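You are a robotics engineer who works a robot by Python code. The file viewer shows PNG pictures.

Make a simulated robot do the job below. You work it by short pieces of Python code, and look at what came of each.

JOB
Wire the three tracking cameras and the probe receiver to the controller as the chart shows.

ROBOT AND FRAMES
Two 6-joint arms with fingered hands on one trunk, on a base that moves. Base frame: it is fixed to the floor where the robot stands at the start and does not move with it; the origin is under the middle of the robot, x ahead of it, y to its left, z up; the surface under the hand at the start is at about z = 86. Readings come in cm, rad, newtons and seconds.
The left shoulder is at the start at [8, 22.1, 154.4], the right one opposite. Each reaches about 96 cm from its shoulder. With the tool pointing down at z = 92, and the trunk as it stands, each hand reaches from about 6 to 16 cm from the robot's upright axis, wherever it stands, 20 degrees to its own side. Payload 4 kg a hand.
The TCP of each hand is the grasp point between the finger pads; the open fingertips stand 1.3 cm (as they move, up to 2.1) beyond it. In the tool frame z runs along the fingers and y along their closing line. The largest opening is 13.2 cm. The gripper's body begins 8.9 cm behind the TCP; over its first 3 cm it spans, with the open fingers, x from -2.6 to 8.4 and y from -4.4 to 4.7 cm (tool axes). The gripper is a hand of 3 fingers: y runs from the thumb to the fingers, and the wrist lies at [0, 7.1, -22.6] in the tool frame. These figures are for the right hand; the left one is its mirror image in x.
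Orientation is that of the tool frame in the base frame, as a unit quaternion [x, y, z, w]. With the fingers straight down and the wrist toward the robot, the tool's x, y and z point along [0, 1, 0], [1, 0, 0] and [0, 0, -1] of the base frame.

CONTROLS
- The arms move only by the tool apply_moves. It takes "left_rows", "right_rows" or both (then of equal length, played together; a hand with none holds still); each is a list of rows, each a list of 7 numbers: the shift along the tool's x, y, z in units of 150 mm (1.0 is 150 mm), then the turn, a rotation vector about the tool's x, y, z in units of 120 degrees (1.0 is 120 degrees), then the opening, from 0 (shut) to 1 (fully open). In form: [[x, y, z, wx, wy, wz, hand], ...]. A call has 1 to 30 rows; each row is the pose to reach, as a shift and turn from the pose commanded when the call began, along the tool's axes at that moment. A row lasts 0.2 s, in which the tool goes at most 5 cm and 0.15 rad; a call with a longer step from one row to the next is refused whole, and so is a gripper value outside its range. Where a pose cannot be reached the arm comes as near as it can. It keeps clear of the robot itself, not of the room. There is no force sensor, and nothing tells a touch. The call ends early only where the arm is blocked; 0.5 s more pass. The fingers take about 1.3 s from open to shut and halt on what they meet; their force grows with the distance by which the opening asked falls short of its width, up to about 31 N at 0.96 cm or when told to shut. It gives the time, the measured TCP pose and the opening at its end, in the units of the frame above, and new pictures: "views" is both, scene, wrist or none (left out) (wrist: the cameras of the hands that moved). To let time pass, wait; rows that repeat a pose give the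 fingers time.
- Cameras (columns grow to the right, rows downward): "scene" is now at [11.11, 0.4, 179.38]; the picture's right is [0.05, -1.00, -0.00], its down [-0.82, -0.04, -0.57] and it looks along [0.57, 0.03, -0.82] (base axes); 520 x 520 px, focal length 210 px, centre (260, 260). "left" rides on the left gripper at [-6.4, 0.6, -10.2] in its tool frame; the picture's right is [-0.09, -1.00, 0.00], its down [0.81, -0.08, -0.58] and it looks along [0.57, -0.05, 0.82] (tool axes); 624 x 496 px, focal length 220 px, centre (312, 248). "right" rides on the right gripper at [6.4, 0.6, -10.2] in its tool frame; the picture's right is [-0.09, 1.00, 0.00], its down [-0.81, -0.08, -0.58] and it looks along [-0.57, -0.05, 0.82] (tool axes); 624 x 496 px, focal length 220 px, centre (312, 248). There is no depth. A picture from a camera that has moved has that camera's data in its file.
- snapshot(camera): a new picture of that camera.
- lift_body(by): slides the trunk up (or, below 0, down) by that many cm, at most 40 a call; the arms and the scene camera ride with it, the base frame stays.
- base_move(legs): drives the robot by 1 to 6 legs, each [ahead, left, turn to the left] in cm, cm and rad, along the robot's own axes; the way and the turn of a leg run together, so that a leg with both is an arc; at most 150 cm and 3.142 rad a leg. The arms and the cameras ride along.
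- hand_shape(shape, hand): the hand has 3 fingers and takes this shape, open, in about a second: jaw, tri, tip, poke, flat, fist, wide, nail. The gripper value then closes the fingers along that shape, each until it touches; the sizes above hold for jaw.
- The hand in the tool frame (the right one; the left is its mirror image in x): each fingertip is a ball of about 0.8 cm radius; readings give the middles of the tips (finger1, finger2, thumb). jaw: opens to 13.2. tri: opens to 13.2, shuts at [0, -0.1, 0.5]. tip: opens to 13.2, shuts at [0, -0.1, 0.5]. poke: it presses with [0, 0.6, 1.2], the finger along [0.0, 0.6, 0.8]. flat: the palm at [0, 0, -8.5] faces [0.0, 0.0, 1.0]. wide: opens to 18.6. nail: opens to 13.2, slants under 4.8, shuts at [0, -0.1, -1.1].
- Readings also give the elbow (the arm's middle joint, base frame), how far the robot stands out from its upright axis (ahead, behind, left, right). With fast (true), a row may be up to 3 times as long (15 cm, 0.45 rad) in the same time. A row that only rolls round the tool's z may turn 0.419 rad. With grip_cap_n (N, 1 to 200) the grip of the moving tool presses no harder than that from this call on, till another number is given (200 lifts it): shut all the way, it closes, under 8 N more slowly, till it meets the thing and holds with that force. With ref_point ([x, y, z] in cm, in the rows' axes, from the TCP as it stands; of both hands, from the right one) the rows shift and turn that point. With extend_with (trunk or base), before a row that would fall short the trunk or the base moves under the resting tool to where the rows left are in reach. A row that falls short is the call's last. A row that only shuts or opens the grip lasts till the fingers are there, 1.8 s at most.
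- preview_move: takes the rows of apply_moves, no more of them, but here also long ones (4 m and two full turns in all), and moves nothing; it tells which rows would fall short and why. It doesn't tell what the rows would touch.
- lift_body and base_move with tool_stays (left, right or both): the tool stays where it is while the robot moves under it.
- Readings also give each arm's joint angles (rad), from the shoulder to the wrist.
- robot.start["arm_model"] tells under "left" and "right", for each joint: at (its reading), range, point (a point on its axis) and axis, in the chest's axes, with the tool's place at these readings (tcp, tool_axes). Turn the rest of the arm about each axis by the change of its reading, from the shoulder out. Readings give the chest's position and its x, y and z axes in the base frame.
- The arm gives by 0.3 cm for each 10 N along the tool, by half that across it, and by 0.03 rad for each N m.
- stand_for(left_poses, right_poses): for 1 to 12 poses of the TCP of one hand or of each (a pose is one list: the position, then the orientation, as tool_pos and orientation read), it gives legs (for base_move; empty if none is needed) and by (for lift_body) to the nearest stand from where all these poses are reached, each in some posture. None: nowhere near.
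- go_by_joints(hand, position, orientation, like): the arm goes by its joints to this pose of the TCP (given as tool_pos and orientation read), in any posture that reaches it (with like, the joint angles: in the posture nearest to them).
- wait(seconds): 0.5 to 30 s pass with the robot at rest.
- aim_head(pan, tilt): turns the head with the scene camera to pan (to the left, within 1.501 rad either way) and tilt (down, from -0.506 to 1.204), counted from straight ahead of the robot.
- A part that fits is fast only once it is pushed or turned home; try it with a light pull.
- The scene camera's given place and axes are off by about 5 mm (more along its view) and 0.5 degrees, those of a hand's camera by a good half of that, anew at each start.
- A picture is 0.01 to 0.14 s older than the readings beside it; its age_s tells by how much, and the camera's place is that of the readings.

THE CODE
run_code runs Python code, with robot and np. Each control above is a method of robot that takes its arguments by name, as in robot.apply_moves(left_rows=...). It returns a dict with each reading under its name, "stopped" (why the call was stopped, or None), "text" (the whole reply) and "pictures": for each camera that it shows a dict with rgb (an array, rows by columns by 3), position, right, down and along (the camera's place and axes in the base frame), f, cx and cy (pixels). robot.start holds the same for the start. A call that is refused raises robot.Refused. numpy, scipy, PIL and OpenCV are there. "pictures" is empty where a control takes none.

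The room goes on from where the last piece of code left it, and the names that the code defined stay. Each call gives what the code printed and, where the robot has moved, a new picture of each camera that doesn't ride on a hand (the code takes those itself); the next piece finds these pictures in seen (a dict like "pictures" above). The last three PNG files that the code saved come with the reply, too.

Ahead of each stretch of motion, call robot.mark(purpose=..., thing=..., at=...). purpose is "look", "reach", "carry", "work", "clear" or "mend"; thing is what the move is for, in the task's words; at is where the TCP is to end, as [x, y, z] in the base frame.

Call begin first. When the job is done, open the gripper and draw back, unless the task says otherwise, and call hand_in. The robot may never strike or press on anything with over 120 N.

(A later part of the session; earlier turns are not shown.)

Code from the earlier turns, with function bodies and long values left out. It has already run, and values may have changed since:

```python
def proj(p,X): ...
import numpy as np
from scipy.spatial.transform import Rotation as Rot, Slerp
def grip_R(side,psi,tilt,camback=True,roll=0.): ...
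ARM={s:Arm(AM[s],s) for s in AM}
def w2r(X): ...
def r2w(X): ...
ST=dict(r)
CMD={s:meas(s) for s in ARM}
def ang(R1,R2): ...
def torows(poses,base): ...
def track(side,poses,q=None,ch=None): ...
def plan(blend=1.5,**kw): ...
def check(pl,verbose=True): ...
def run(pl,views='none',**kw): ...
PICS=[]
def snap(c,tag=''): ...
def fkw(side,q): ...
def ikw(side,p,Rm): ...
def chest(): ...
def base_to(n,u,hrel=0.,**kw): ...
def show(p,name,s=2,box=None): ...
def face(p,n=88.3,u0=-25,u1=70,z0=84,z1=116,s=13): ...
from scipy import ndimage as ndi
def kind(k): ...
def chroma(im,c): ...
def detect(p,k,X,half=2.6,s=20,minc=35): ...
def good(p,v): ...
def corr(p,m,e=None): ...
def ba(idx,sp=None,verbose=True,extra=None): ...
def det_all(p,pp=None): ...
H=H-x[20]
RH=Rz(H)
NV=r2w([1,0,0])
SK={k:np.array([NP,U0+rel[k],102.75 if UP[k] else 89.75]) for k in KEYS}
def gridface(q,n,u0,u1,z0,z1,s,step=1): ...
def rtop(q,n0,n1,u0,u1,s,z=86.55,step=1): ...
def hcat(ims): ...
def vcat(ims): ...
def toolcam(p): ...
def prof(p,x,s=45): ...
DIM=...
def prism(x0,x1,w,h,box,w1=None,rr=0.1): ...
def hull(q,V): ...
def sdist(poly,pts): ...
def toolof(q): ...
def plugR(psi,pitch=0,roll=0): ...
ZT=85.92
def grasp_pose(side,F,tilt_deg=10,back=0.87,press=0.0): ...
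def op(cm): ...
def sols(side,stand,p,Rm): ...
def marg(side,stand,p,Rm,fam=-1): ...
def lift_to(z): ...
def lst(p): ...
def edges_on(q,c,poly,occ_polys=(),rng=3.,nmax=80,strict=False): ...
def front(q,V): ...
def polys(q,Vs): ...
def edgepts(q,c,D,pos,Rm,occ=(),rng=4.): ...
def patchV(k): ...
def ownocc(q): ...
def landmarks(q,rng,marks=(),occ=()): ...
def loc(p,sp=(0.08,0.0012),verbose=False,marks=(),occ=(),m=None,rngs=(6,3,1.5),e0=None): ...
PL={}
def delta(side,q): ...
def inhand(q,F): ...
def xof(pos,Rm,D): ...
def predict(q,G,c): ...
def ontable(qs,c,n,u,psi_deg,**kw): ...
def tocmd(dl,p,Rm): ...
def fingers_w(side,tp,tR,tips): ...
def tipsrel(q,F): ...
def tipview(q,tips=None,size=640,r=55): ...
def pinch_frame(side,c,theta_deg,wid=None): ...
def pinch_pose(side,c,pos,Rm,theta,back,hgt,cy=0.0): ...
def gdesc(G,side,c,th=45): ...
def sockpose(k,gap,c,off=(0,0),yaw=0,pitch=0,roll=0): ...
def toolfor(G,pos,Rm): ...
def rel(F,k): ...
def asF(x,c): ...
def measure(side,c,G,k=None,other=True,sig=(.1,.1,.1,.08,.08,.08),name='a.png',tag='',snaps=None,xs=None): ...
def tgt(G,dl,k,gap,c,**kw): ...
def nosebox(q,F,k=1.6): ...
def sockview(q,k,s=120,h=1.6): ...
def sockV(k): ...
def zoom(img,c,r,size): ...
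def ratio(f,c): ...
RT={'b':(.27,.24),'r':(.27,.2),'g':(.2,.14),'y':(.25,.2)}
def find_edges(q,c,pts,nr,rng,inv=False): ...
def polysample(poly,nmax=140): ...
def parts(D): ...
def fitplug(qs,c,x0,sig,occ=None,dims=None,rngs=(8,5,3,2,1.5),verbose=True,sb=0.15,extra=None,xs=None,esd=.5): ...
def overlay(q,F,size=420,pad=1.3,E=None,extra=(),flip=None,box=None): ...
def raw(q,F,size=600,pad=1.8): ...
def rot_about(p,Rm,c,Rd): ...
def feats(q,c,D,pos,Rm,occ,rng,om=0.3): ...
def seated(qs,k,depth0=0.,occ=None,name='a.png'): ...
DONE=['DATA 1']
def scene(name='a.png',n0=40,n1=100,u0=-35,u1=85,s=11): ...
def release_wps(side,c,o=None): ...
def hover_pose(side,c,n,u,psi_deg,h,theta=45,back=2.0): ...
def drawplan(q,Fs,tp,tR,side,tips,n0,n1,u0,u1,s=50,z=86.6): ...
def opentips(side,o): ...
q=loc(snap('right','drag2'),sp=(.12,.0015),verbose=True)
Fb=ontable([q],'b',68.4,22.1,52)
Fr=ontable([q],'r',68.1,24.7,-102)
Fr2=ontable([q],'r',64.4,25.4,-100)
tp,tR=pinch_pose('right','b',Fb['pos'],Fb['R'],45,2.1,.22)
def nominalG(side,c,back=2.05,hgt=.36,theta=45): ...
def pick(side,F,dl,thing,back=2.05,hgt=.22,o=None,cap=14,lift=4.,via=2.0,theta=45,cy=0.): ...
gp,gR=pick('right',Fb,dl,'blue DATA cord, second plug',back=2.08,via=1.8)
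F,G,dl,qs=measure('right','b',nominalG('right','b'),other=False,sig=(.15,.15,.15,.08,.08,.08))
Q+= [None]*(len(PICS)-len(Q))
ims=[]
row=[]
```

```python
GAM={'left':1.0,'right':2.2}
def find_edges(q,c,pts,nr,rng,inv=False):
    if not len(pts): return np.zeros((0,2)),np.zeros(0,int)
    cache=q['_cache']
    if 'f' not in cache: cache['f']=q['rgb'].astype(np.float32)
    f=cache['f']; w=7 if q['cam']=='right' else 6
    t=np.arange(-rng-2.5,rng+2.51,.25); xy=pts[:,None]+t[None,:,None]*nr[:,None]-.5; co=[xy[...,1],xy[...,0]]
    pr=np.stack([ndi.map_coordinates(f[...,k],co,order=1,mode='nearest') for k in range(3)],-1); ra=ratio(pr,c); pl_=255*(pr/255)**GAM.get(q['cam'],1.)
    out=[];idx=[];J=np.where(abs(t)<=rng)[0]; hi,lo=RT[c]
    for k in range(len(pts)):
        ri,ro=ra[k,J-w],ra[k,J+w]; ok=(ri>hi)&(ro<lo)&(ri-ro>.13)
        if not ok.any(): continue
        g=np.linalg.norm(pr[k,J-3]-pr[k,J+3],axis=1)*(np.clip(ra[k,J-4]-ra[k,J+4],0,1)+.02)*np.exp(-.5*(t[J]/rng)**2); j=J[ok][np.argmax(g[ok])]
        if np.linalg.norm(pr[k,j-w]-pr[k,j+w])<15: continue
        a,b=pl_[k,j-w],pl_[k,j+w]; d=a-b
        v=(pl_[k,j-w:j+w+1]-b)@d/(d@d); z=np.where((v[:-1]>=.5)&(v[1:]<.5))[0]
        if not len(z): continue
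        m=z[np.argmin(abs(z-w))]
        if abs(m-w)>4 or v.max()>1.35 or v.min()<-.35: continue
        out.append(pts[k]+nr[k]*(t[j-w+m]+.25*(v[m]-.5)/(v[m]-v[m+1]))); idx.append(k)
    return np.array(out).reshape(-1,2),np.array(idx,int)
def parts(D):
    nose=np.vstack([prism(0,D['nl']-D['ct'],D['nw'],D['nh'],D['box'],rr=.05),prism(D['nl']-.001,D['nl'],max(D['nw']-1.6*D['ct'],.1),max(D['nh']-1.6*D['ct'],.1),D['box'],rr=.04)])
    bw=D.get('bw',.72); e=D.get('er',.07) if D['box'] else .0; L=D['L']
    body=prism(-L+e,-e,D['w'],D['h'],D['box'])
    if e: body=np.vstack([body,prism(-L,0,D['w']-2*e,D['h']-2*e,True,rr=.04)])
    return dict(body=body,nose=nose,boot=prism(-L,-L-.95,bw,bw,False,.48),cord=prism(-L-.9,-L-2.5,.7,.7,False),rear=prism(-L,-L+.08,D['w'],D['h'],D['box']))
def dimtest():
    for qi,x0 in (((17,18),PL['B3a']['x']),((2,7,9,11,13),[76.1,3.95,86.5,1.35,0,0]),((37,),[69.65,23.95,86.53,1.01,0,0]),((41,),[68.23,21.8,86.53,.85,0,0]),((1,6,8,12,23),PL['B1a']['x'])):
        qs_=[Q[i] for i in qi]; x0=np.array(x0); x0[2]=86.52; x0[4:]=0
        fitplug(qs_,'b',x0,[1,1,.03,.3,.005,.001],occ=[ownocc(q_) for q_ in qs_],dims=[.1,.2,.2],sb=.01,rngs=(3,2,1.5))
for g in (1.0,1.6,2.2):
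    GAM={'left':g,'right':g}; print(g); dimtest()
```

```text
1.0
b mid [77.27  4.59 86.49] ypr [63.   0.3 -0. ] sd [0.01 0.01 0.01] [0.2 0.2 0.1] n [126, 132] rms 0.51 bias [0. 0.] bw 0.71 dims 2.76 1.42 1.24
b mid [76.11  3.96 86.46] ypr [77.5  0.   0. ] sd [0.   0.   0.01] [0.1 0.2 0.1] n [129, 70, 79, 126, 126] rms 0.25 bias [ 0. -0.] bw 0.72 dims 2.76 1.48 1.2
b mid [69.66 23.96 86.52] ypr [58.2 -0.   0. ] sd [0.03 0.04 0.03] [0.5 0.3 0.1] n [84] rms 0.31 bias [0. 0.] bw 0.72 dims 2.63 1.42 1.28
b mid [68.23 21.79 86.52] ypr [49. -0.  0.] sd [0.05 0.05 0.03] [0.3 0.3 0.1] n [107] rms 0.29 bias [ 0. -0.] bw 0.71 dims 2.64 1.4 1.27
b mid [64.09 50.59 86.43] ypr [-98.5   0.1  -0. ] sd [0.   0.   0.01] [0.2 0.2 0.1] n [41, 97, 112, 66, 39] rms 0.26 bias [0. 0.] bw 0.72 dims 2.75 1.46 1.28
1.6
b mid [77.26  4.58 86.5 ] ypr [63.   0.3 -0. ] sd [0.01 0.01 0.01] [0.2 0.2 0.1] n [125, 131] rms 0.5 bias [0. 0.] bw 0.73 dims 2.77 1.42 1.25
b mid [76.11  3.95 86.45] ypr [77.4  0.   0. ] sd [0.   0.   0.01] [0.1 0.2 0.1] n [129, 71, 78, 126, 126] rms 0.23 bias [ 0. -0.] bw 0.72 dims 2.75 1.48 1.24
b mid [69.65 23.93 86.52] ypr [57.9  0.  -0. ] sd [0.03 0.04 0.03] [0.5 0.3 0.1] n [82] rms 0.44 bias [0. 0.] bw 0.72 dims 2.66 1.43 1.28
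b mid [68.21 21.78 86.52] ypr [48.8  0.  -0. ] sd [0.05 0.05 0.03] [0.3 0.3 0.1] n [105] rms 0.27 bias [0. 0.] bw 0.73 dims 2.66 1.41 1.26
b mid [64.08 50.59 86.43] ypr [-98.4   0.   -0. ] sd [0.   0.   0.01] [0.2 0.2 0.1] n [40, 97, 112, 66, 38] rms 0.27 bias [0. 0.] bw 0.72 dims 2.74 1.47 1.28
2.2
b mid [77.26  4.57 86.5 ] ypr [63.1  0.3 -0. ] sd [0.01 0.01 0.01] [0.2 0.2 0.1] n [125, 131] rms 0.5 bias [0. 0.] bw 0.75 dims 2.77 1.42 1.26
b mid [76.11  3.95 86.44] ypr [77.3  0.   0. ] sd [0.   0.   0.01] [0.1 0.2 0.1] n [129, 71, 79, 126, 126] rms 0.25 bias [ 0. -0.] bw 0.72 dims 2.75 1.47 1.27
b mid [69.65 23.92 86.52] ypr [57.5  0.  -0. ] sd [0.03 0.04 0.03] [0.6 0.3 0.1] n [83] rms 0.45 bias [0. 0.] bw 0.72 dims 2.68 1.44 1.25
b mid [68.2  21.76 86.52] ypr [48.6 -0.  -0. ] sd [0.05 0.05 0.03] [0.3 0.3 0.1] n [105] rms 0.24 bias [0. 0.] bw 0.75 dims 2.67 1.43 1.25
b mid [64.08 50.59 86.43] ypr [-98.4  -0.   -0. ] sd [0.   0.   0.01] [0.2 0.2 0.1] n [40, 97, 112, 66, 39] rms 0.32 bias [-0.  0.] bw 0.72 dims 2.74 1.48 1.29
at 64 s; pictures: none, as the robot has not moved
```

```python
GAM={'left':1.3,'right':1.9}; DIM['b'].update(L=2.7,w=1.44,h=1.25,nl=1.3,bw=.74); ZT=85.88
_feats2=feats
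def feats(q,c,D,pos,Rm,occ,rng,om=0.3):
    out=_feats2(q,c,D,pos,Rm,occ,rng,om); cl=Rm.T@(q['position']-pos)
    behind=cl[0]<-D['L']-5 and np.hypot(cl[1],cl[2])<-cl[0]*.8 and -cl[0]<20
    if not(behind and D['box']): return out
    res=[]
    for k,e in out:
        if k=='body':
            sy=np.sign(cl[1]); V=np.array([[-D['L']+.15,sy*D['w']/2,-D['h']/2],[0,sy*D['w']/2,-D['h']/2]])@Rm.T+pos; a,b=proj(q,V); d=b-a
            t=np.clip((e-a)@d/(d@d),0,1); e=e[~((np.linalg.norm(e-a-t[:,None]*d,axis=1)<2.5)&((e-a)@d>-1*np.linalg.norm(d)))]
        if len(e): res.append((k,e))
    return res
F,G,dl,qs=measure('right','b',G,other=False,sig=(.15,.15,.15,.08,.08,.08),snaps=[Q[42]],name='b.png')
def carry(side,G,dl,k,vias=(),gap=.8,other=None,sp=.75):
    c=kind(k); tp,tR=tgt(G,dl,k,gap,c)
    w=list(vias)+[(tp-NV*3.5+[0,0,.8],tR,0.,sp),(tp,tR,0.,.3)]
    pl=plan(**{side:w},**(other or {}))
    if not check(pl): return None
    t=robot.preview_move(**{s+'_rows':torows(pl[s][:30],CMD[s]) for s in pl})['text']
    if 'short' in t: print(t); return None
    return run(pl)
r=carry('right',G,dl,'C DATA')
if r: F,G,dl,qs=measure('right','b',G,'C DATA')
```

```text
b mid [68.35 22.04 90.17] ypr [43.8 -2.2 -6.2] sd [0.11 0.07 0.04] [0.6 0.5 1.4] n [71] rms 0.32 bias [ 0.   -0.05] bw 0.74
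front face from pinch [ 2.25 -0.07 -0.42] yaw,pitch,roll [-5.1 -2.1 -6.4]
true-cmd [ 0.22  0.06 -0.15] [-0.13  0.21  0.15] tips [[1.19, 1.44, 0.5], [-1.19, 0.14, 0.3], [0.04, -1.11, 0.21]]
right rows 12 min margin [1.5  0.89 0.59 2.24 0.38 1.84] max step 0.09 end q [-0.24  0.1   0.    1.85 -0.62 -1.59 -0.8 ]
right t 66.9 rig [ 81.76  10.91 104.27] err [0.1  0.15 0.15] rot [ 0.09 -0.04  0.16] open 0.86
loc right 43 10 pts 411 e [ 0.2   0.17 -0.04] [ 0.   -0.03  0.16] sd [0.005 0.007 0.007] bias -0.13 rms 0.15
loc left 44 10 pts 254 e [ 0.07 -0.   -0.13] [-0.08  0.    0.07] sd [0.011 0.006 0.01 ] bias 0.04 rms 0.15
b mid [ 82.96  11.29 103.01] ypr [ 2.1  1.8 -1.2] sd [0.03 0.02 0.01] [0.8 0.6 1.7] n [52, 38] rms 0.4 bias [-0.02 -0.29] bw 0.74
tip-socket [-0.81  0.06  0.35] ypr [ 2.1  1.8 -1.2]
front face from pinch [ 2.32 -0.07 -0.41] yaw,pitch,roll [-2.8 -0.8 -7.7]
true-cmd [0.14 0.06 0.12] [ 0.14 -0.1   0.08] tips [[1.12, 1.24, 0.47], [-1.15, 0.31, 0.3], [-0.06, -1.24, 0.31]]
at 67 s; pictures: scene, b.png, a.png
```

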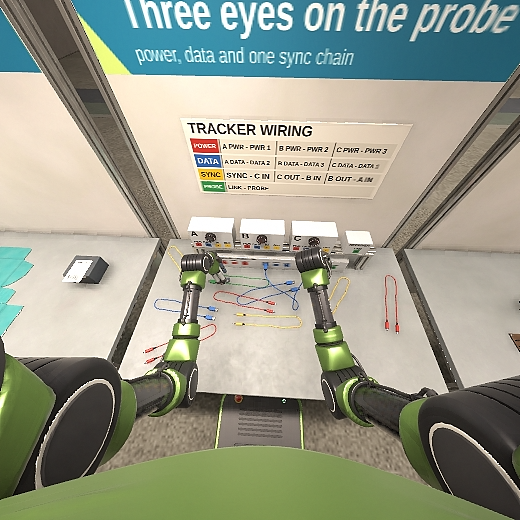

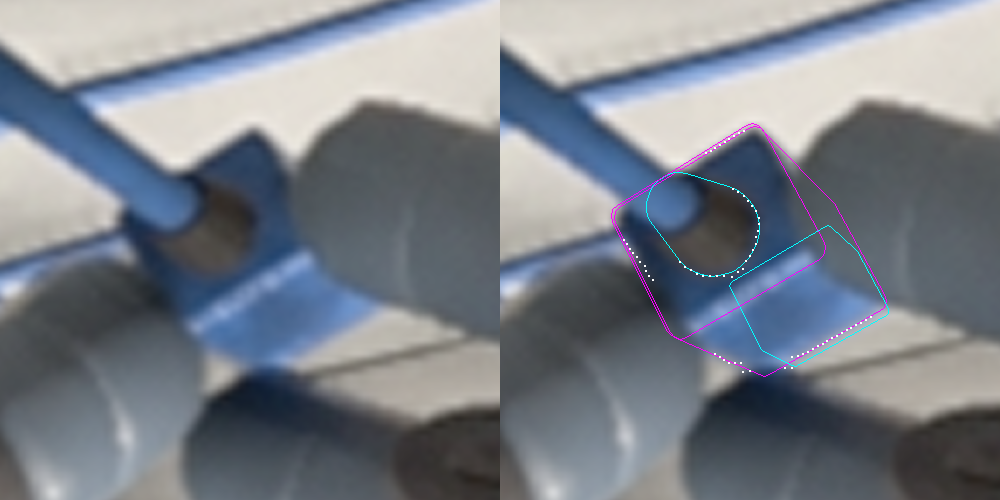

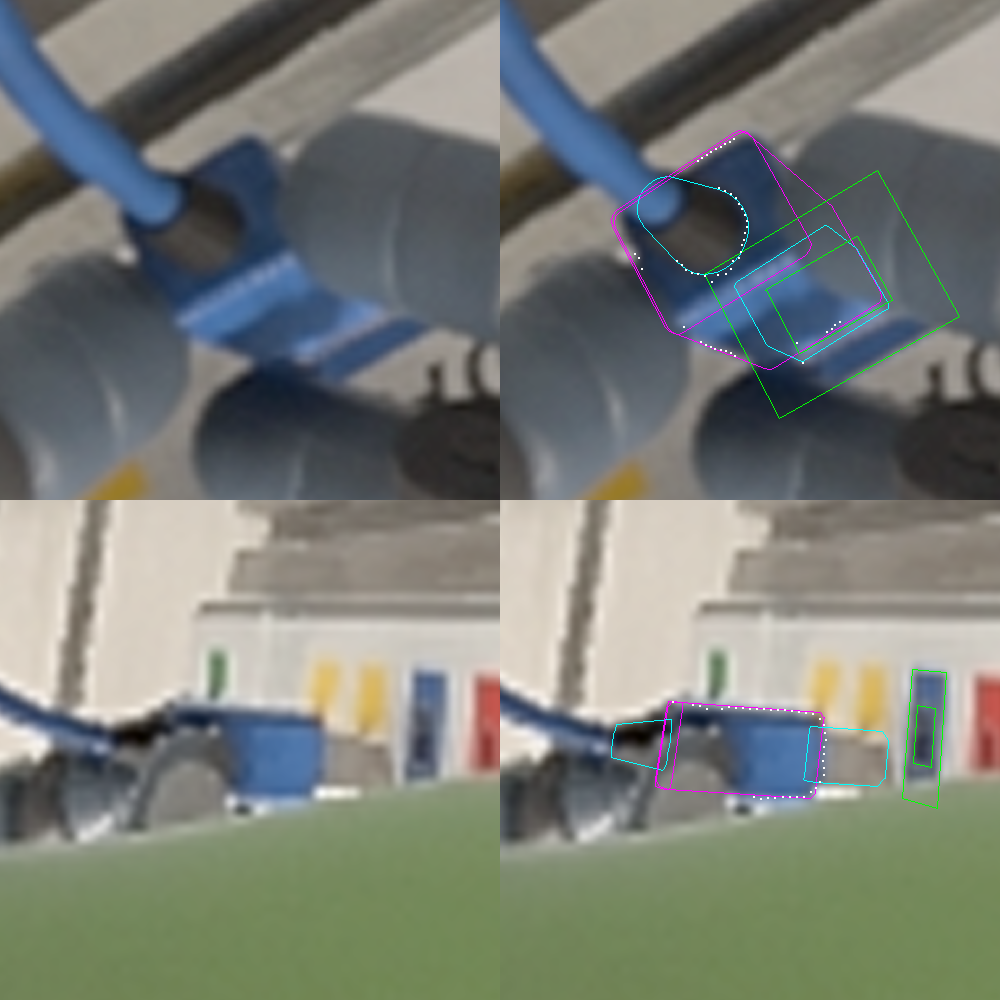

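```python
DIM['b'].update(L=2.68,w=1.41,h=1.23,nl=1.31)
F,G,dl,qs=measure('right','b',G,'C DATA',snaps=qs,name='b.png')
def start_in(side,G,dl,k,depth=.6,off=(0,0),g0=.35,**kw):
    c=kind(k); a_=tgt(G,dl,k,g0,c,off=off,**kw); b_=tgt(G,dl,k,-depth,c,off=off,**kw)
    robot.mark(purpose='work',thing='plug into '+k,at=lst(tgt(G,dl,k,-DIM[c]['nl'],c)[0]))
    p0,R0=CMD[side]; n=max(1,int(np.ceil(max(np.linalg.norm(a_[0]-p0)/.5,ang(R0,a_[1])/.04)))); sl=Slerp([0,1],Rot.from_matrix([R0,a_[1]]))
    rows=[(p0+(a_[0]-p0)*i/n,sl(i/n).as_matrix(),0.) for i in range(1,n+1)]
    m=int(np.ceil((g0+depth)/.25)); rows+=[(a_[0]+(b_[0]-a_[0])*i/m,b_[1],0.) for i in range(1,m+1)]
    return run({side:rows})
r=start_in('right',G,dl,'C DATA')
F,G2,dl2,qs=measure('right','b',G,'C DATA',sig=(.15,.1,.1,.06,.06,.06))
```

```text
b mid [ 82.98  11.29 103.01] ypr [ 2.3  2.3 -1.1] sd [0.03 0.02 0.02] [0.8 0.6 1.8] n [53, 39] rms 0.44 bias [ 0.01 -0.07] bw 0.74
tip-socket [-0.79  0.07  0.37] ypr [ 2.3  2.3 -1.1]
front face from pinch [ 2.33 -0.07 -0.4 ] yaw,pitch,roll [-2.7 -0.3 -7.5]
true-cmd [0.14 0.06 0.12] [ 0.14 -0.1   0.08] tips [[1.12, 1.24, 0.47], [-1.15, 0.31, 0.3], [-0.06, -1.24, 0.31]]
right t 69.2 rig [ 82.85  10.9  103.96] err [-0.22  0.08  0.06] rot [ 0.17  0.17 -0.33] open 0.81
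loc right 45 10 pts 370 e [ 0.06  0.1  -0.05] [ 0.   -0.12  0.08] sd [0.006 0.007 0.006] bias -0.14 rms 0.16
loc left 46 10 pts 255 e [ 0.07 -0.   -0.13] [-0.08 -0.03  0.08] sd [0.011 0.006 0.01 ] bias 0.02 rms 0.18
b mid [ 84.04  11.36 102.75] ypr [ 0.8  1.4 -0.1] sd [0.03 0.03 0.01] [1.1 0.4 1.2] n [66, 37] rms 0.28 bias [-0.04  0.07] bw 0.76
tip-socket [0.27 0.07 0.06] ypr [ 0.8  1.4 -0.1]
front face from pinch [ 2.23 -0.04 -0.34] yaw,pitch,roll [-1.5  1.3 -7.6]
true-cmd [-0.09  0.1   0.11] [ 0.19  0.19 -0.17] tips [[1.21, 1.22, 0.53], [-1.17, 0.26, 0.37], [-0.06, -1.24, 0.31]]
at 69 s; pictures: scene, b.png, a.png
```

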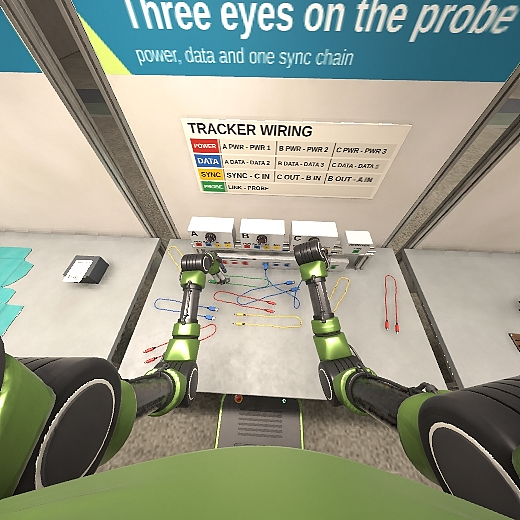

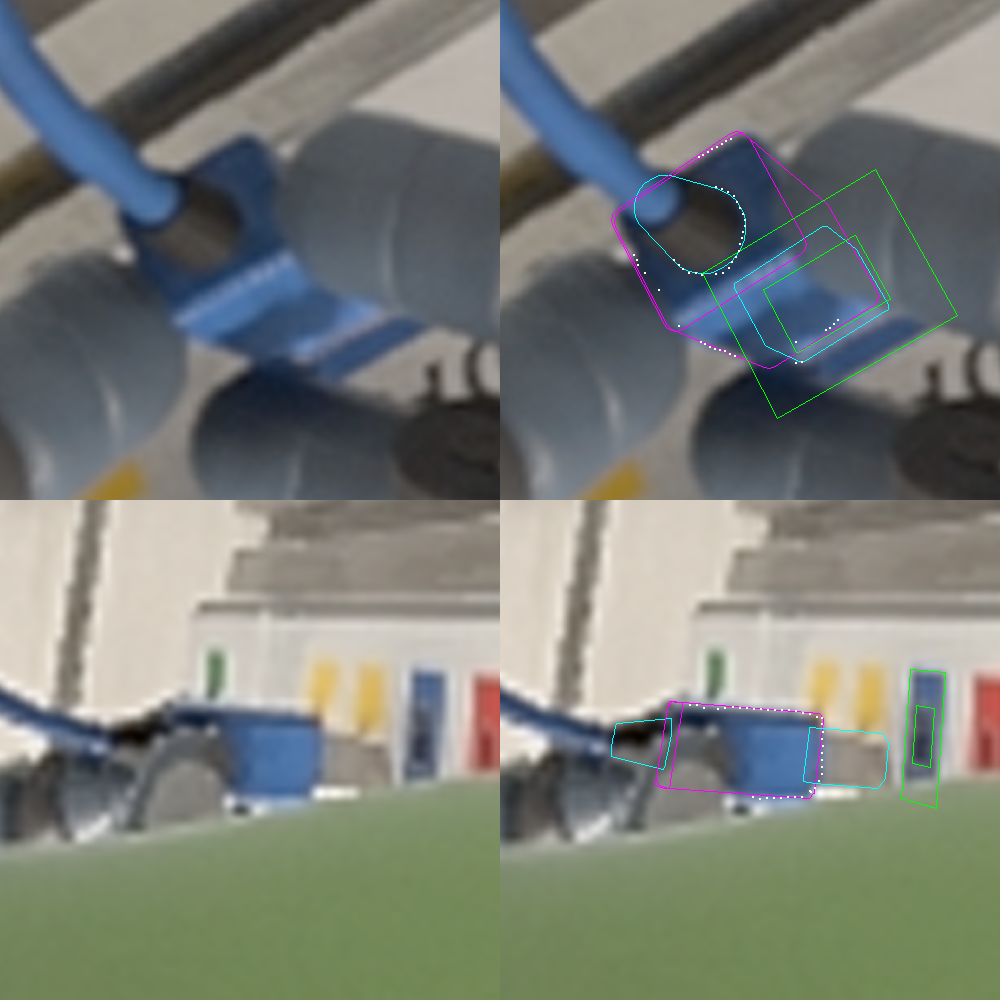

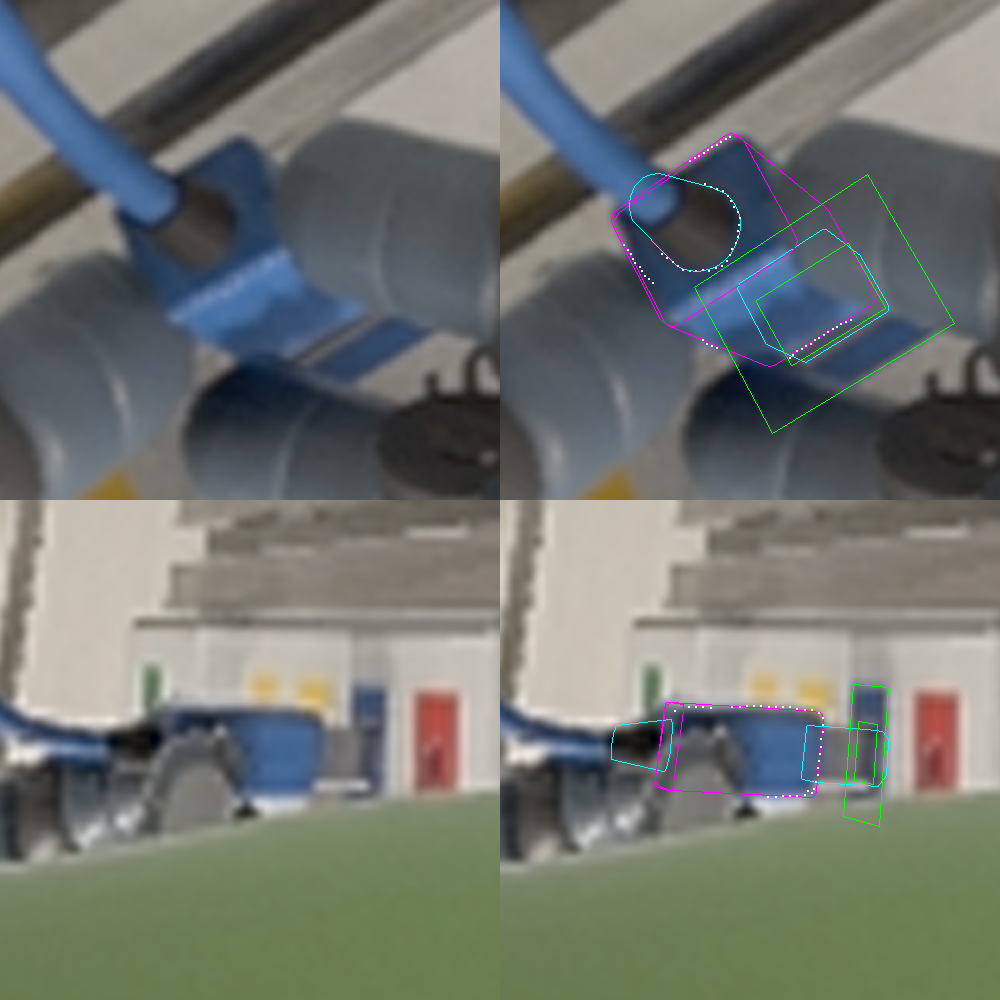

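```python
def home(side,G,dl,k,over=.85,pull=.3,name='a.png',other=True,off=(0,0),**kw):
    c=kind(k); nl=DIM[c]['nl']; p0,R0=CMD[side]; p1,R1=tgt(G,dl,k,-nl-over,c,off=off,**kw); n=max(1,int(np.ceil(np.linalg.norm(p1-p0)/.35)))
    rows=[(p0+(p1-p0)*i/n,R1,0.) for i in range(1,n+1)]+[(p1,R1,0.)]*2
    if pull is not None: rows+=[(p1-NV*(over+pull)*f,R1,0.) for f in (.5,1)]
    run({side:rows})
    return verify(side,k,dl,name,other)
def verify(side,k,dl,name='a.png',other=True):
    q=loc(snap(side,'seat'),sp=(.15,.002)); qs=[q]
    if other: qs.append(loc(snap('left' if side=='right' else 'right','seat'),sp=(.15,.002),occ=ownocc(q)))
    d=delta(side,q); print('lag',w2r(d[0]-dl[0]).round(2),q['st'][side+'_fingertips']); F=seated(qs,k,name=name); print(tipsrel(q,F).round(2).tolist()); return F,qs
F,qs=home('right',G,dl,'C DATA')
```

```text
right t 71.7 rig [ 83.99  10.89 104.06] err [0.51 0.07 0.16] rot [ 0.11 -0.06 -0.25] open 0.69
lag [ 0.27 -0.05 -0.11] [[1.21, 1.29, 0.54], [-1.16, 0.02, 0.19], [0.05, -1.15, 0.18]]
b mid [ 84.96  11.34 102.7 ] ypr [-0.   0.8 -1. ] sd [0.05 0.02 0.02] [0.9 0.8 1.3] n [46, 14] rms 0.4 bias [-0.04 -0.03] bw 0.75
C DATA body front to panel: gap 0.12 +- 0.05
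[[-2.29, 1.26, 0.52], [-1.36, -1.04, 1.61], [-2.34, -1.44, 0.28]]
at 72 s; pictures: scene, a.png
```

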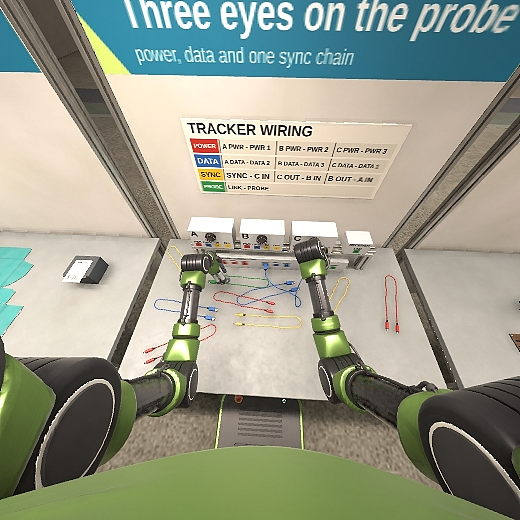

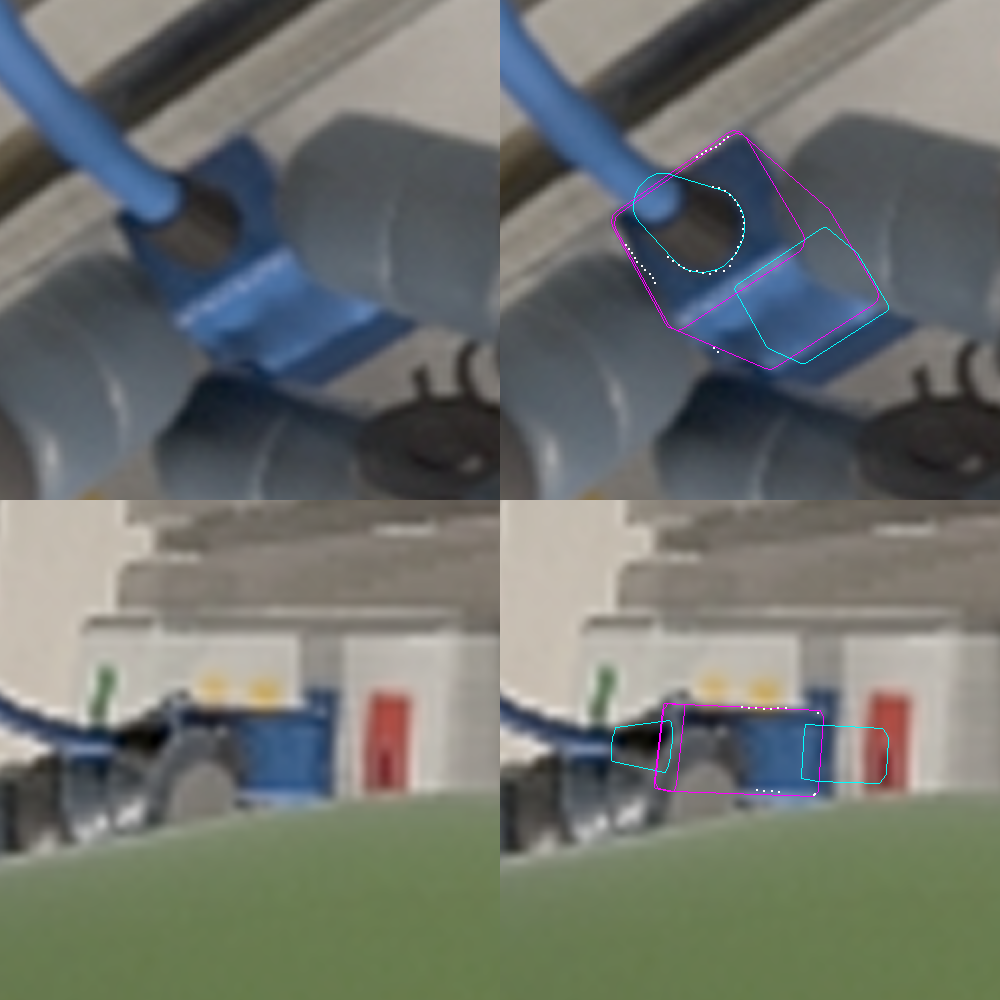

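```python
DONE.append('C DATA')
DIM['g'].update(L=2.7,w=1.5,h=.9,nl=1.2,nw=1.2,nh=.45,ct=.12,bw=.66)
for k in ('Ga','Gb'):
    qs_=[Q[i] for i in (1,6,8,12,23)]; x0=PL[k]['x'].copy(); x0[2]=ZT+.45
    PL[k]=fitplug(qs_,'g',x0,[1,1,.05,.3,.005,.001],occ=[ownocc(q_) for q_ in qs_],dims=[.2,.2,.2],sb=.05,rngs=(5,3,2,1.5))
vcat([hcat([overlay(Q[23],PL[k],560,E=PL[k]['E'][4]) for k in ('Ga','Gb')]),hcat([overlay(Q[12],PL[k],560,E=PL[k]['E'][3]) for k in ('Ga','Gb')])]).save('a.png')
scene('b.png')
```

```text
g mid [81.58 52.42 86.27] ypr [86.3 -0.5  0. ] sd [0.01 0.01 0.01] [0.3 0.3 0.1] n [59, 55, 10, 69, 121] rms 0.22 bias [-0.01  0.  ] bw 0.66 dims 2.76 1.6 0.92
g mid [77.59 52.71 86.26] ypr [86.4 -0.3  0. ] sd [0.   0.   0.01] [0.2 0.3 0.1] n [58, 63, 65, 80, 120] rms 0.19 bias [-0.02  0.  ] bw 0.66 dims 2.77 1.6 0.93
at 72 s; pictures: a.png, b.png
```

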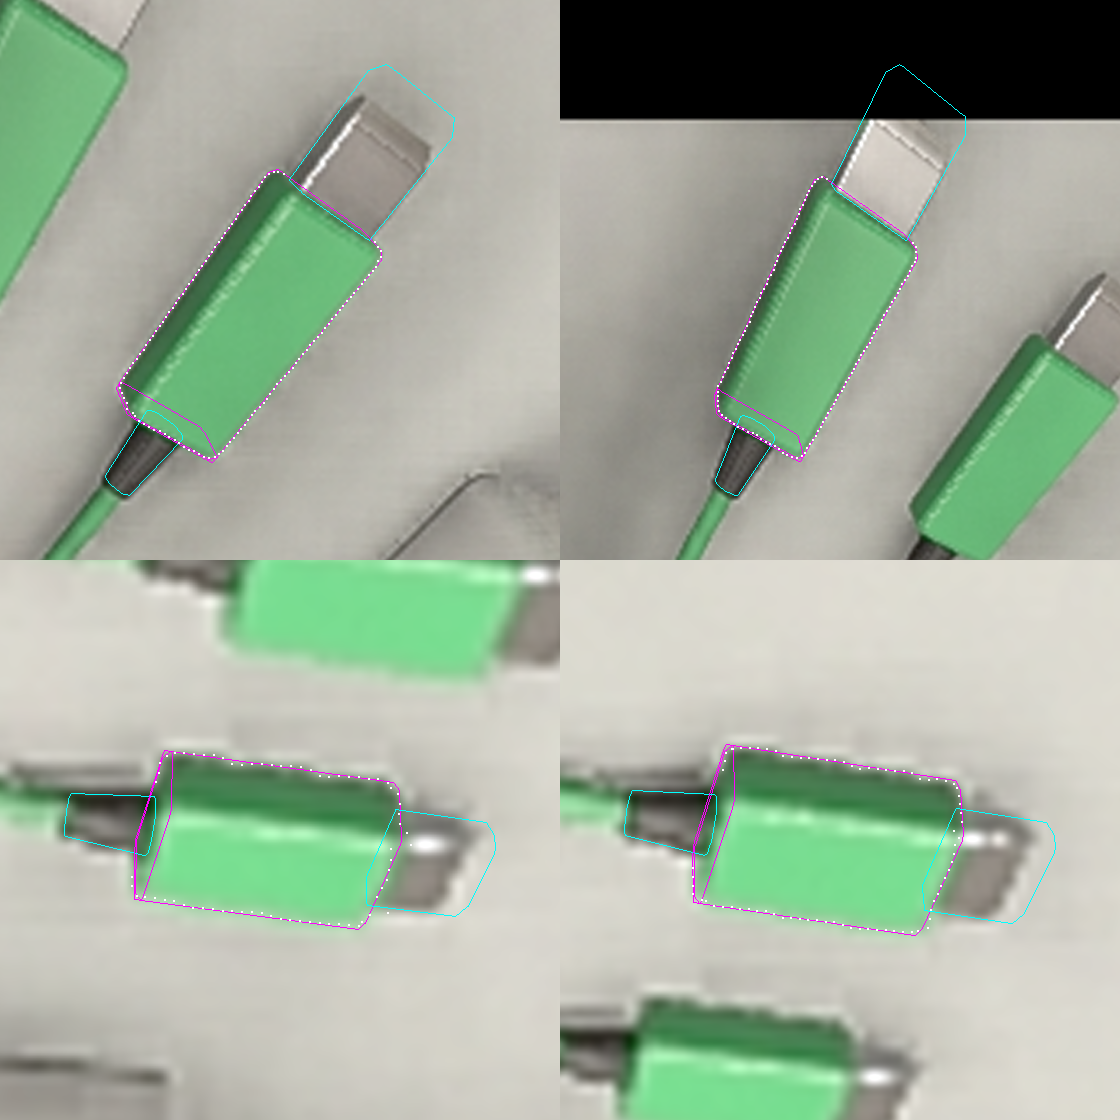

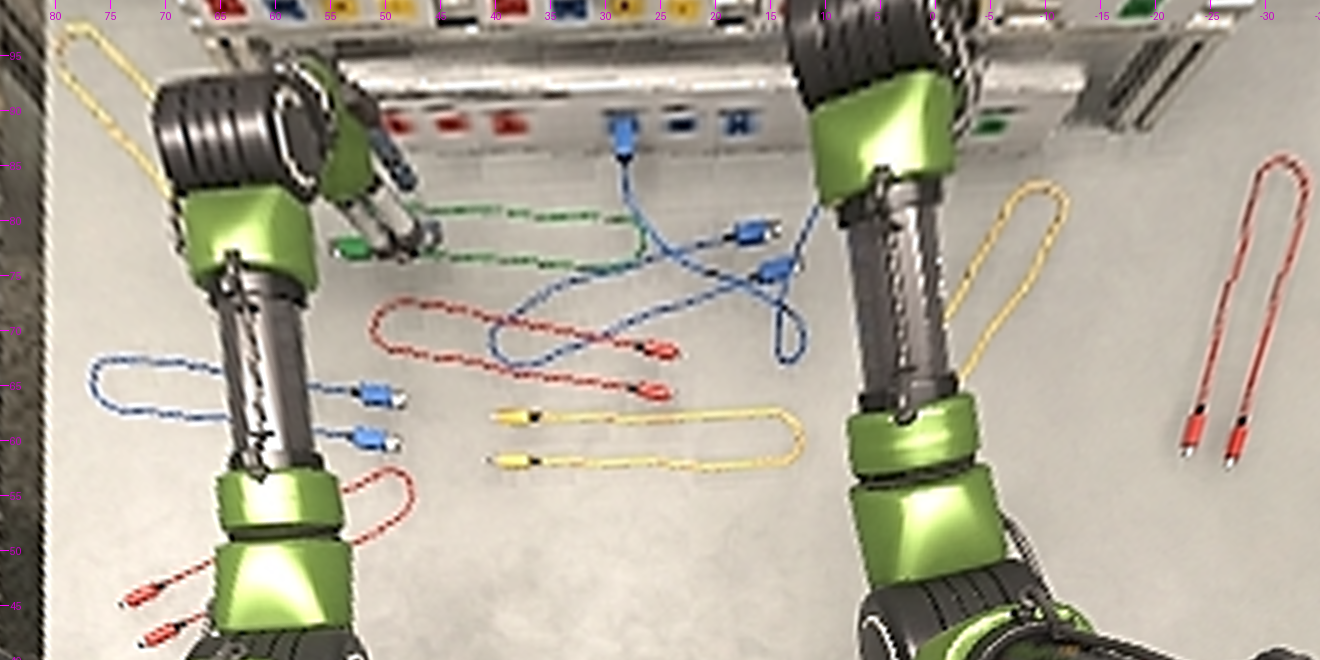

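```python
ZT=85.85; DIM['g'].update(L=2.77,w=1.6,h=.92,nl=.92)
for k in ('Ga','Gb'): PL[k]['D']=dict(DIM['g'])
def rigpose(p,Rm): return w2r(p),RH.T@Rm
def sp_(side,k,c=None,gap=0.):
    c=kind(k); return toolfor(nominalG(side,c),*sockpose(k,gap,c))
def table(side,poses,us,n=19.2,z=150):
    for u in us:
        out=[]
        for p in poses:
            o=[q for q in sols(side,(n,u,0,z),*rigpose(*p)) if q[5]<0]
            out.append('far' if not o else '%.2f[%.1f %.1f %.1f|%.1f]'%(min(ARM[side].margin(o[0]).min(),o[0][3]-.33),o[0][4],o[0][5],o[0][6],o[0][3]))
        print(side,n,u,z,out)
table('right',[pinch_pose('right','g',PL['Gb']['pos'],PL['Gb']['R'],45,2.1,.3),hover_pose('right','g',77,43,70,0),sp_('right','PROBE'),sp_('right','LINK'),hover_pose('right','g',60,-10,0,8)],[27.2,32,36,40,45])
print(ST['robot x, y, heading'],ST['chest position'])
```

```text
right 19.2 27.2 150 ['0.38[-0.3 -0.5 -1.5|0.7]', '0.82[-0.5 -0.7 -1.3|1.2]', '0.82[-0.7 -1.2 -0.8|1.5]', '0.61[-0.6 -1.4 -1.1|1.8]', '0.44[-0.5 -1.0 -1.2|2.1]']
right 19.2 32 150 ['0.59[-0.2 -0.6 -1.7|0.9]', '0.93[-0.4 -0.7 -1.4|1.3]', '0.90[-0.7 -1.1 -0.9|1.4]', '0.67[-0.5 -1.3 -1.2|1.7]', '0.48[-0.4 -1.0 -1.4|2.1]']
right 19.2 36 150 ['0.70[-0.1 -0.6 -1.8|1.0]', '1.00[-0.3 -0.7 -1.5|1.3]', '0.96[-0.6 -1.0 -1.0|1.4]', '0.72[-0.5 -1.3 -1.3|1.7]', '0.53[-0.3 -0.9 -1.6|2.0]']
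right 19.2 40 150 ['0.80[-0.0 -0.6 -1.9|1.1]', '1.05[-0.2 -0.7 -1.7|1.4]', '1.02[-0.6 -1.0 -1.0|1.4]', '0.77[-0.4 -1.2 -1.3|1.6]', '0.59[-0.2 -0.9 -1.7|2.0]']
right 19.2 45 150 ['0.88[0.1 -0.7 -2.1|1.2]', '1.10[-0.1 -0.7 -1.8|1.4]', '0.96[-0.5 -0.9 -1.1|1.3]', '0.83[-0.4 -1.2 -1.4|1.5]', '0.68[-0.1 -0.9 -1.8|1.9]']
[25.33, 21.6, -0.248] [25.49, 21.58, 149.93]
at 72 s; pictures: none, as the robot has not moved
```

```python
def arm_pts(side,p,Rm,q):
    c,C=chest(); pts=ARM[side].fk(q,True)[2]@C.T+c; e,w=pts[3],pts[5]
    hand=np.array([[0,0,0],[0,3.5,-4],[0,-3.5,-4],[0,0,-11],[5 if side=='right' else -5,0,-10],[0,2.6,-17]])@Rm.T+p
    return np.vstack([hand,w,[e+(w-e)*t for t in (0,.25,.5,.75)]]),np.array([2,2.5,2.5,4.5,3,4,6.5,7,6,5,5])
def armgap(pl):
    n=len(next(iter(pl.values()))); PP={s:pl.get(s,[(*CMD[s],0)]*n) for s in ARM}; QQ={s:track(s,PP[s]) for s in ARM}; g=[]
    for i in range(n):
        (a,ra),(b,rb)=[arm_pts(s,*PP[s][i][:2],QQ[s][i]) for s in ARM]
        g.append((np.linalg.norm(a[:,None]-b[None],axis=2)-ra[:,None]-rb[None]).min())
    return round(min(g),1)
def go(pl,mingap=3):
    if not check(pl): return None
    g=armgap(pl); print('arm gap',g)
    if g<mingap: return None
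    t=robot.preview_move(**{s+'_rows':torows(pl[s][:30],CMD[s]) for s in pl})['text']
    if 'short' in t: print(t); return None
    return run(pl)
def letgo(side,c):
    p0,R0=CMD[side]; run({side:[(p0,R0,op(DIM[c]['w']+.15))]})
hp,hR=pinch_pose('right','g',PL['Gb']['pos'],PL['Gb']['R'],45,2.15,.3); hp=hp+[0,0,4]
p0,R0=CMD['right']
robot.mark(purpose='clear',thing='blue plug in C DATA',at=lst(p0+r2w([-8,2,6])))
letgo('right','b')
pl=plan(right=release_wps('right','b')+[(p0+r2w([-8,3,5]),R0,op(2.2),.8),(hp+r2w([-1,-4,5]),hR,op(2.2)),(hp,hR,op(2.2),.5)],
        left=[(r2w([62,62,101]),grip_R('left',H+np.radians(-50),np.radians(25)),op(2.4)),(r2w([56,66,103]),grip_R('left',H+np.radians(-35),np.radians(25)),op(2.4),.25)],blend=1.)
robot.mark(purpose='reach',thing='green PROBE cord, first plug',at=lst(hp))
if go(pl):
    q=loc(snap('right','hover'),sp=(.12,.0015),verbose=True,marks=[PL['Ga']]); dl=delta('right',q); print(w2r(dl[0]))
    Fg=ontable([q],'g',77.6,52.7,86.4); show(q,'a.png'); overlay(q,Fg,600,E=Fg['E'][0],pad=2).save('b.png')
```

```text
right t 73.0 rig [ 83.65  10.94 103.98] err [0.17 0.12 0.08] rot [ 0.23  0.14 -0.19] open 1.27
right rows 20 min margin [1.2  1.18 0.49 2.21 0.17 1.3 ] max step 0.13 end q [-0.66  0.47  0.    0.95 -0.25 -0.68 -1.59]
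left rows 20 min margin [1.11 0.8  0.22 2.6  0.8  0.14] max step 0.08 end q [ 0.76 -0.35  0.    2.34  0.21 -1.21 -2.78]
arm gap 20.0
right t 78.2 rig [77.86 52.01 91.52] err [0.11 0.23 0.02] rot [-0.13 -0.12 -0.11] open 2.14
left t 78.2 rig [ 55.98  65.98 102.94] err [-0.02 -0.02 -0.06] rot [-0.18 -0.01 -0.14] open 2.45
loc right 50 4 pts 207 e [0.01 0.03 0.07] [-0.    0.04  0.02] sd [0.013 0.015 0.015] bias -0.07 rms 0.24
[0.218 0.198 0.082]
g mid [77.56 52.65 86.31] ypr [86.6  0.  -0. ] sd [0.01 0.02 0.01] [0.3 0.2 0.1] n [115] rms 0.29 bias [ 0.   -0.12] bw 0.79
at 78 s; pictures: scene, a.png, b.png
```

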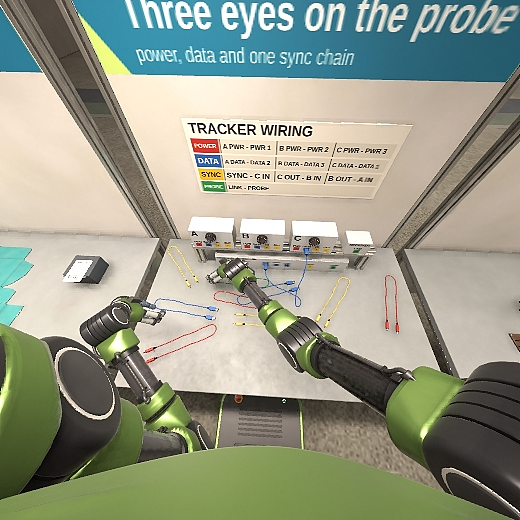

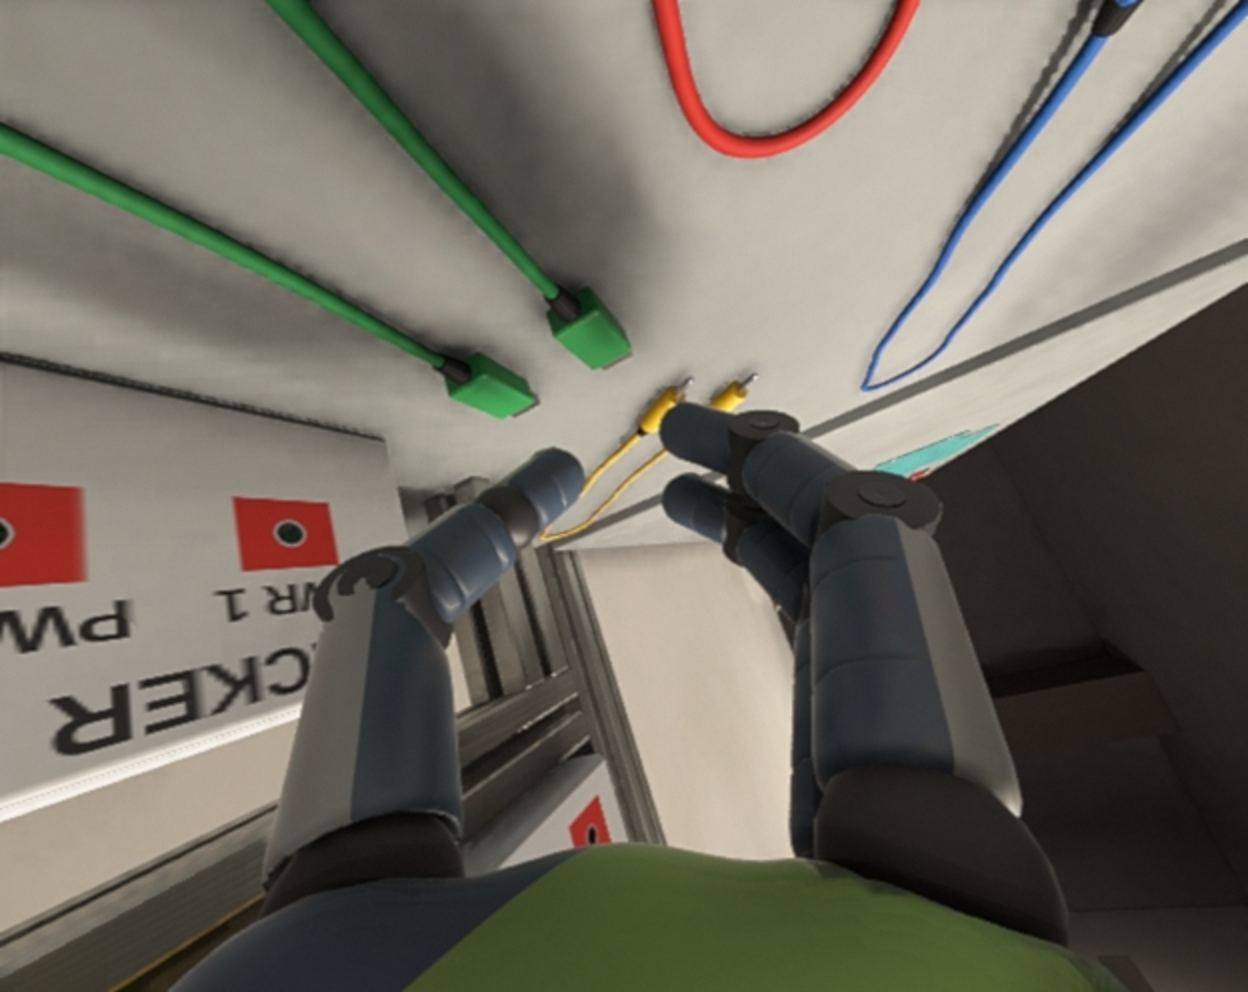

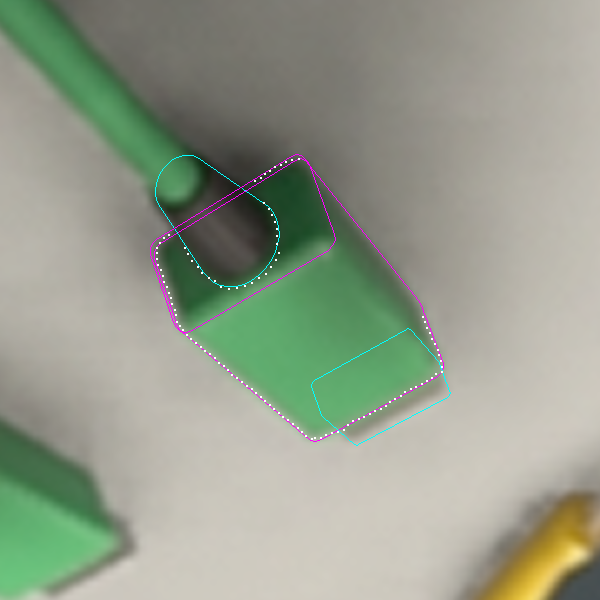

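```python
DIM['g'].update(bw=.76)
ZP=86.66
gp,gR=pick('right',Fg,dl,'green PROBE cord, first plug',back=2.1,hgt=ZP-Fg['x'][2],o=2.1,via=0,cy=-.05)
robot.mark(purpose='carry',thing='green PROBE cord, first plug',at=lst(r2w(SK['PROBE']+[-4,0,1])))
run(plan(right=[(gp+[0,0,4],gR,0.,.35)],blend=1.))
F,G,dl,qs=measure('right','g',nominalG('right','g',2.2,.5),other=False,sig=(.15,.15,.15,.08,.08,.08)); print(tipsrel(qs[0],F))
```

```text
right t 79.9 rig [77.87 51.8  87.88] err [0.42 0.22 0.25] rot [-0.09 -0.38 -0.11] open 2.15
right t 80.8 rig [77.76 51.61 87.79] err [0.31 0.04 0.26] rot [-0.08 -0.23 -0.04] open 0.96
[[1.2, 1.32, 0.67], [-1.24, 0.91, 0.44], [0.05, -1.52, 0.37]]
right t 82.1 rig [77.58 51.54 91.27] err [ 0.12 -0.04 -0.26] rot [-0.18 -0.12 -0.05] open 0.78
loc right 51 3 pts 111 e [ 0.    0.15 -0.08] [-0.01 -0.    0.07] sd [0.025 0.024 0.02 ] bias -0.01 rms 0.24
g mid [77.46 52.54 89.92] ypr [ 86.6   0.9 -10.4] sd [0.04 0.12 0.04] [0.5 0.5 1.2] n [75] rms 0.44 bias [0.   0.03] bw 0.77
front face from pinch [ 2.26  0.05 -0.51] yaw,pitch,roll [ -0.1   1.  -10.4]
true-cmd [ 0.22 -0.08 -0.14] [-0.27 -0.06  0.01] tips [[1.2, 1.32, 0.67], [-1.17, 0.28, 0.27], [0.02, -1.16, 0.27]]
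[[-2.162  1.291  0.673]
 [-1.216 -0.844  1.858]
 [-2.28  -1.447  0.429]]
at 82 s; pictures: scene, a.png
```

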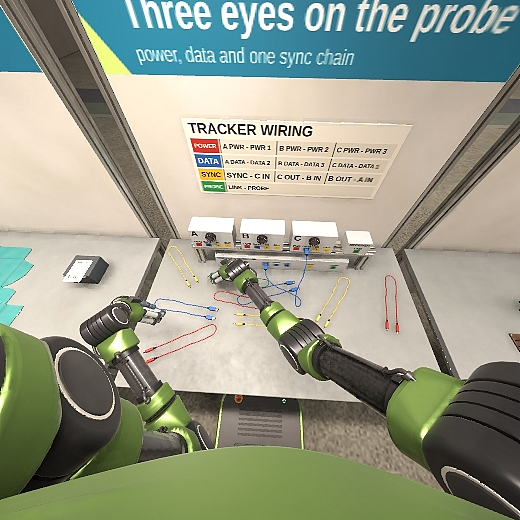

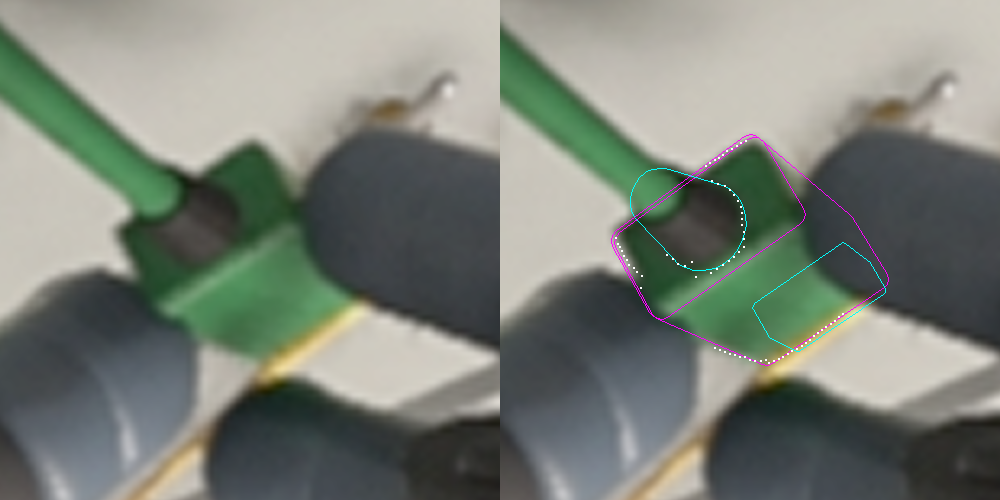

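```python
tp,tR=tgt(G,dl,'PROBE',.8,'g'); p0,R0=CMD['right']; sl=Slerp([0,1],Rot.from_matrix([R0,tR]))
pl=plan(right=[(r2w([70,42,99]),sl(.25).as_matrix(),0.,.6),(r2w([62,20,100]),sl(.7).as_matrix(),0.,.6),(r2w([62,-3,97]),tR,0.,.6)])
if go(pl):
    scene('b.png')
    F,G,dl,qs=measure('right','g',G,other=False,sig=(.1,.1,.1,.08,.08,.08))
```

```text
right rows 26 min margin [1.17 0.68 0.33 2.29 0.54 1.41] max step 0.16 end q [ 0.21 -0.44  0.    2.18 -0.42 -1.29 -1.04]
arm gap 20.1
right t 87.9 rig [62.14 -3.04 96.98] err [ 0.14 -0.04 -0.02] rot [ 0.15 -0.15  0.06] open 0.0
loc right 53 10 pts 385 e [ 0.08  0.05 -0.03] [ 0.   -0.02  0.01] sd [0.017 0.03  0.033] bias -0.11 rms 0.2
g mid [63.22 -2.46 95.58] ypr [-0.1  0.1  0.5] sd [0.1 0.1 0.1] [4.6 4.6 4.6] n [0] rms 0 bias [0. 0.] bw 0.76
front face from pinch [ 2.26  0.05 -0.51] yaw,pitch,roll [ -0.1   1.  -10.4]
true-cmd [ 0.21 -0.   -0.01] [ 0.2  -0.19 -0.1 ] tips [[1.23, 0.23, 0.34], [-1.29, 0.12, 0.39], [0.0, -0.47, 0.34]]
at 88 s; pictures: scene, b.png, a.png
```

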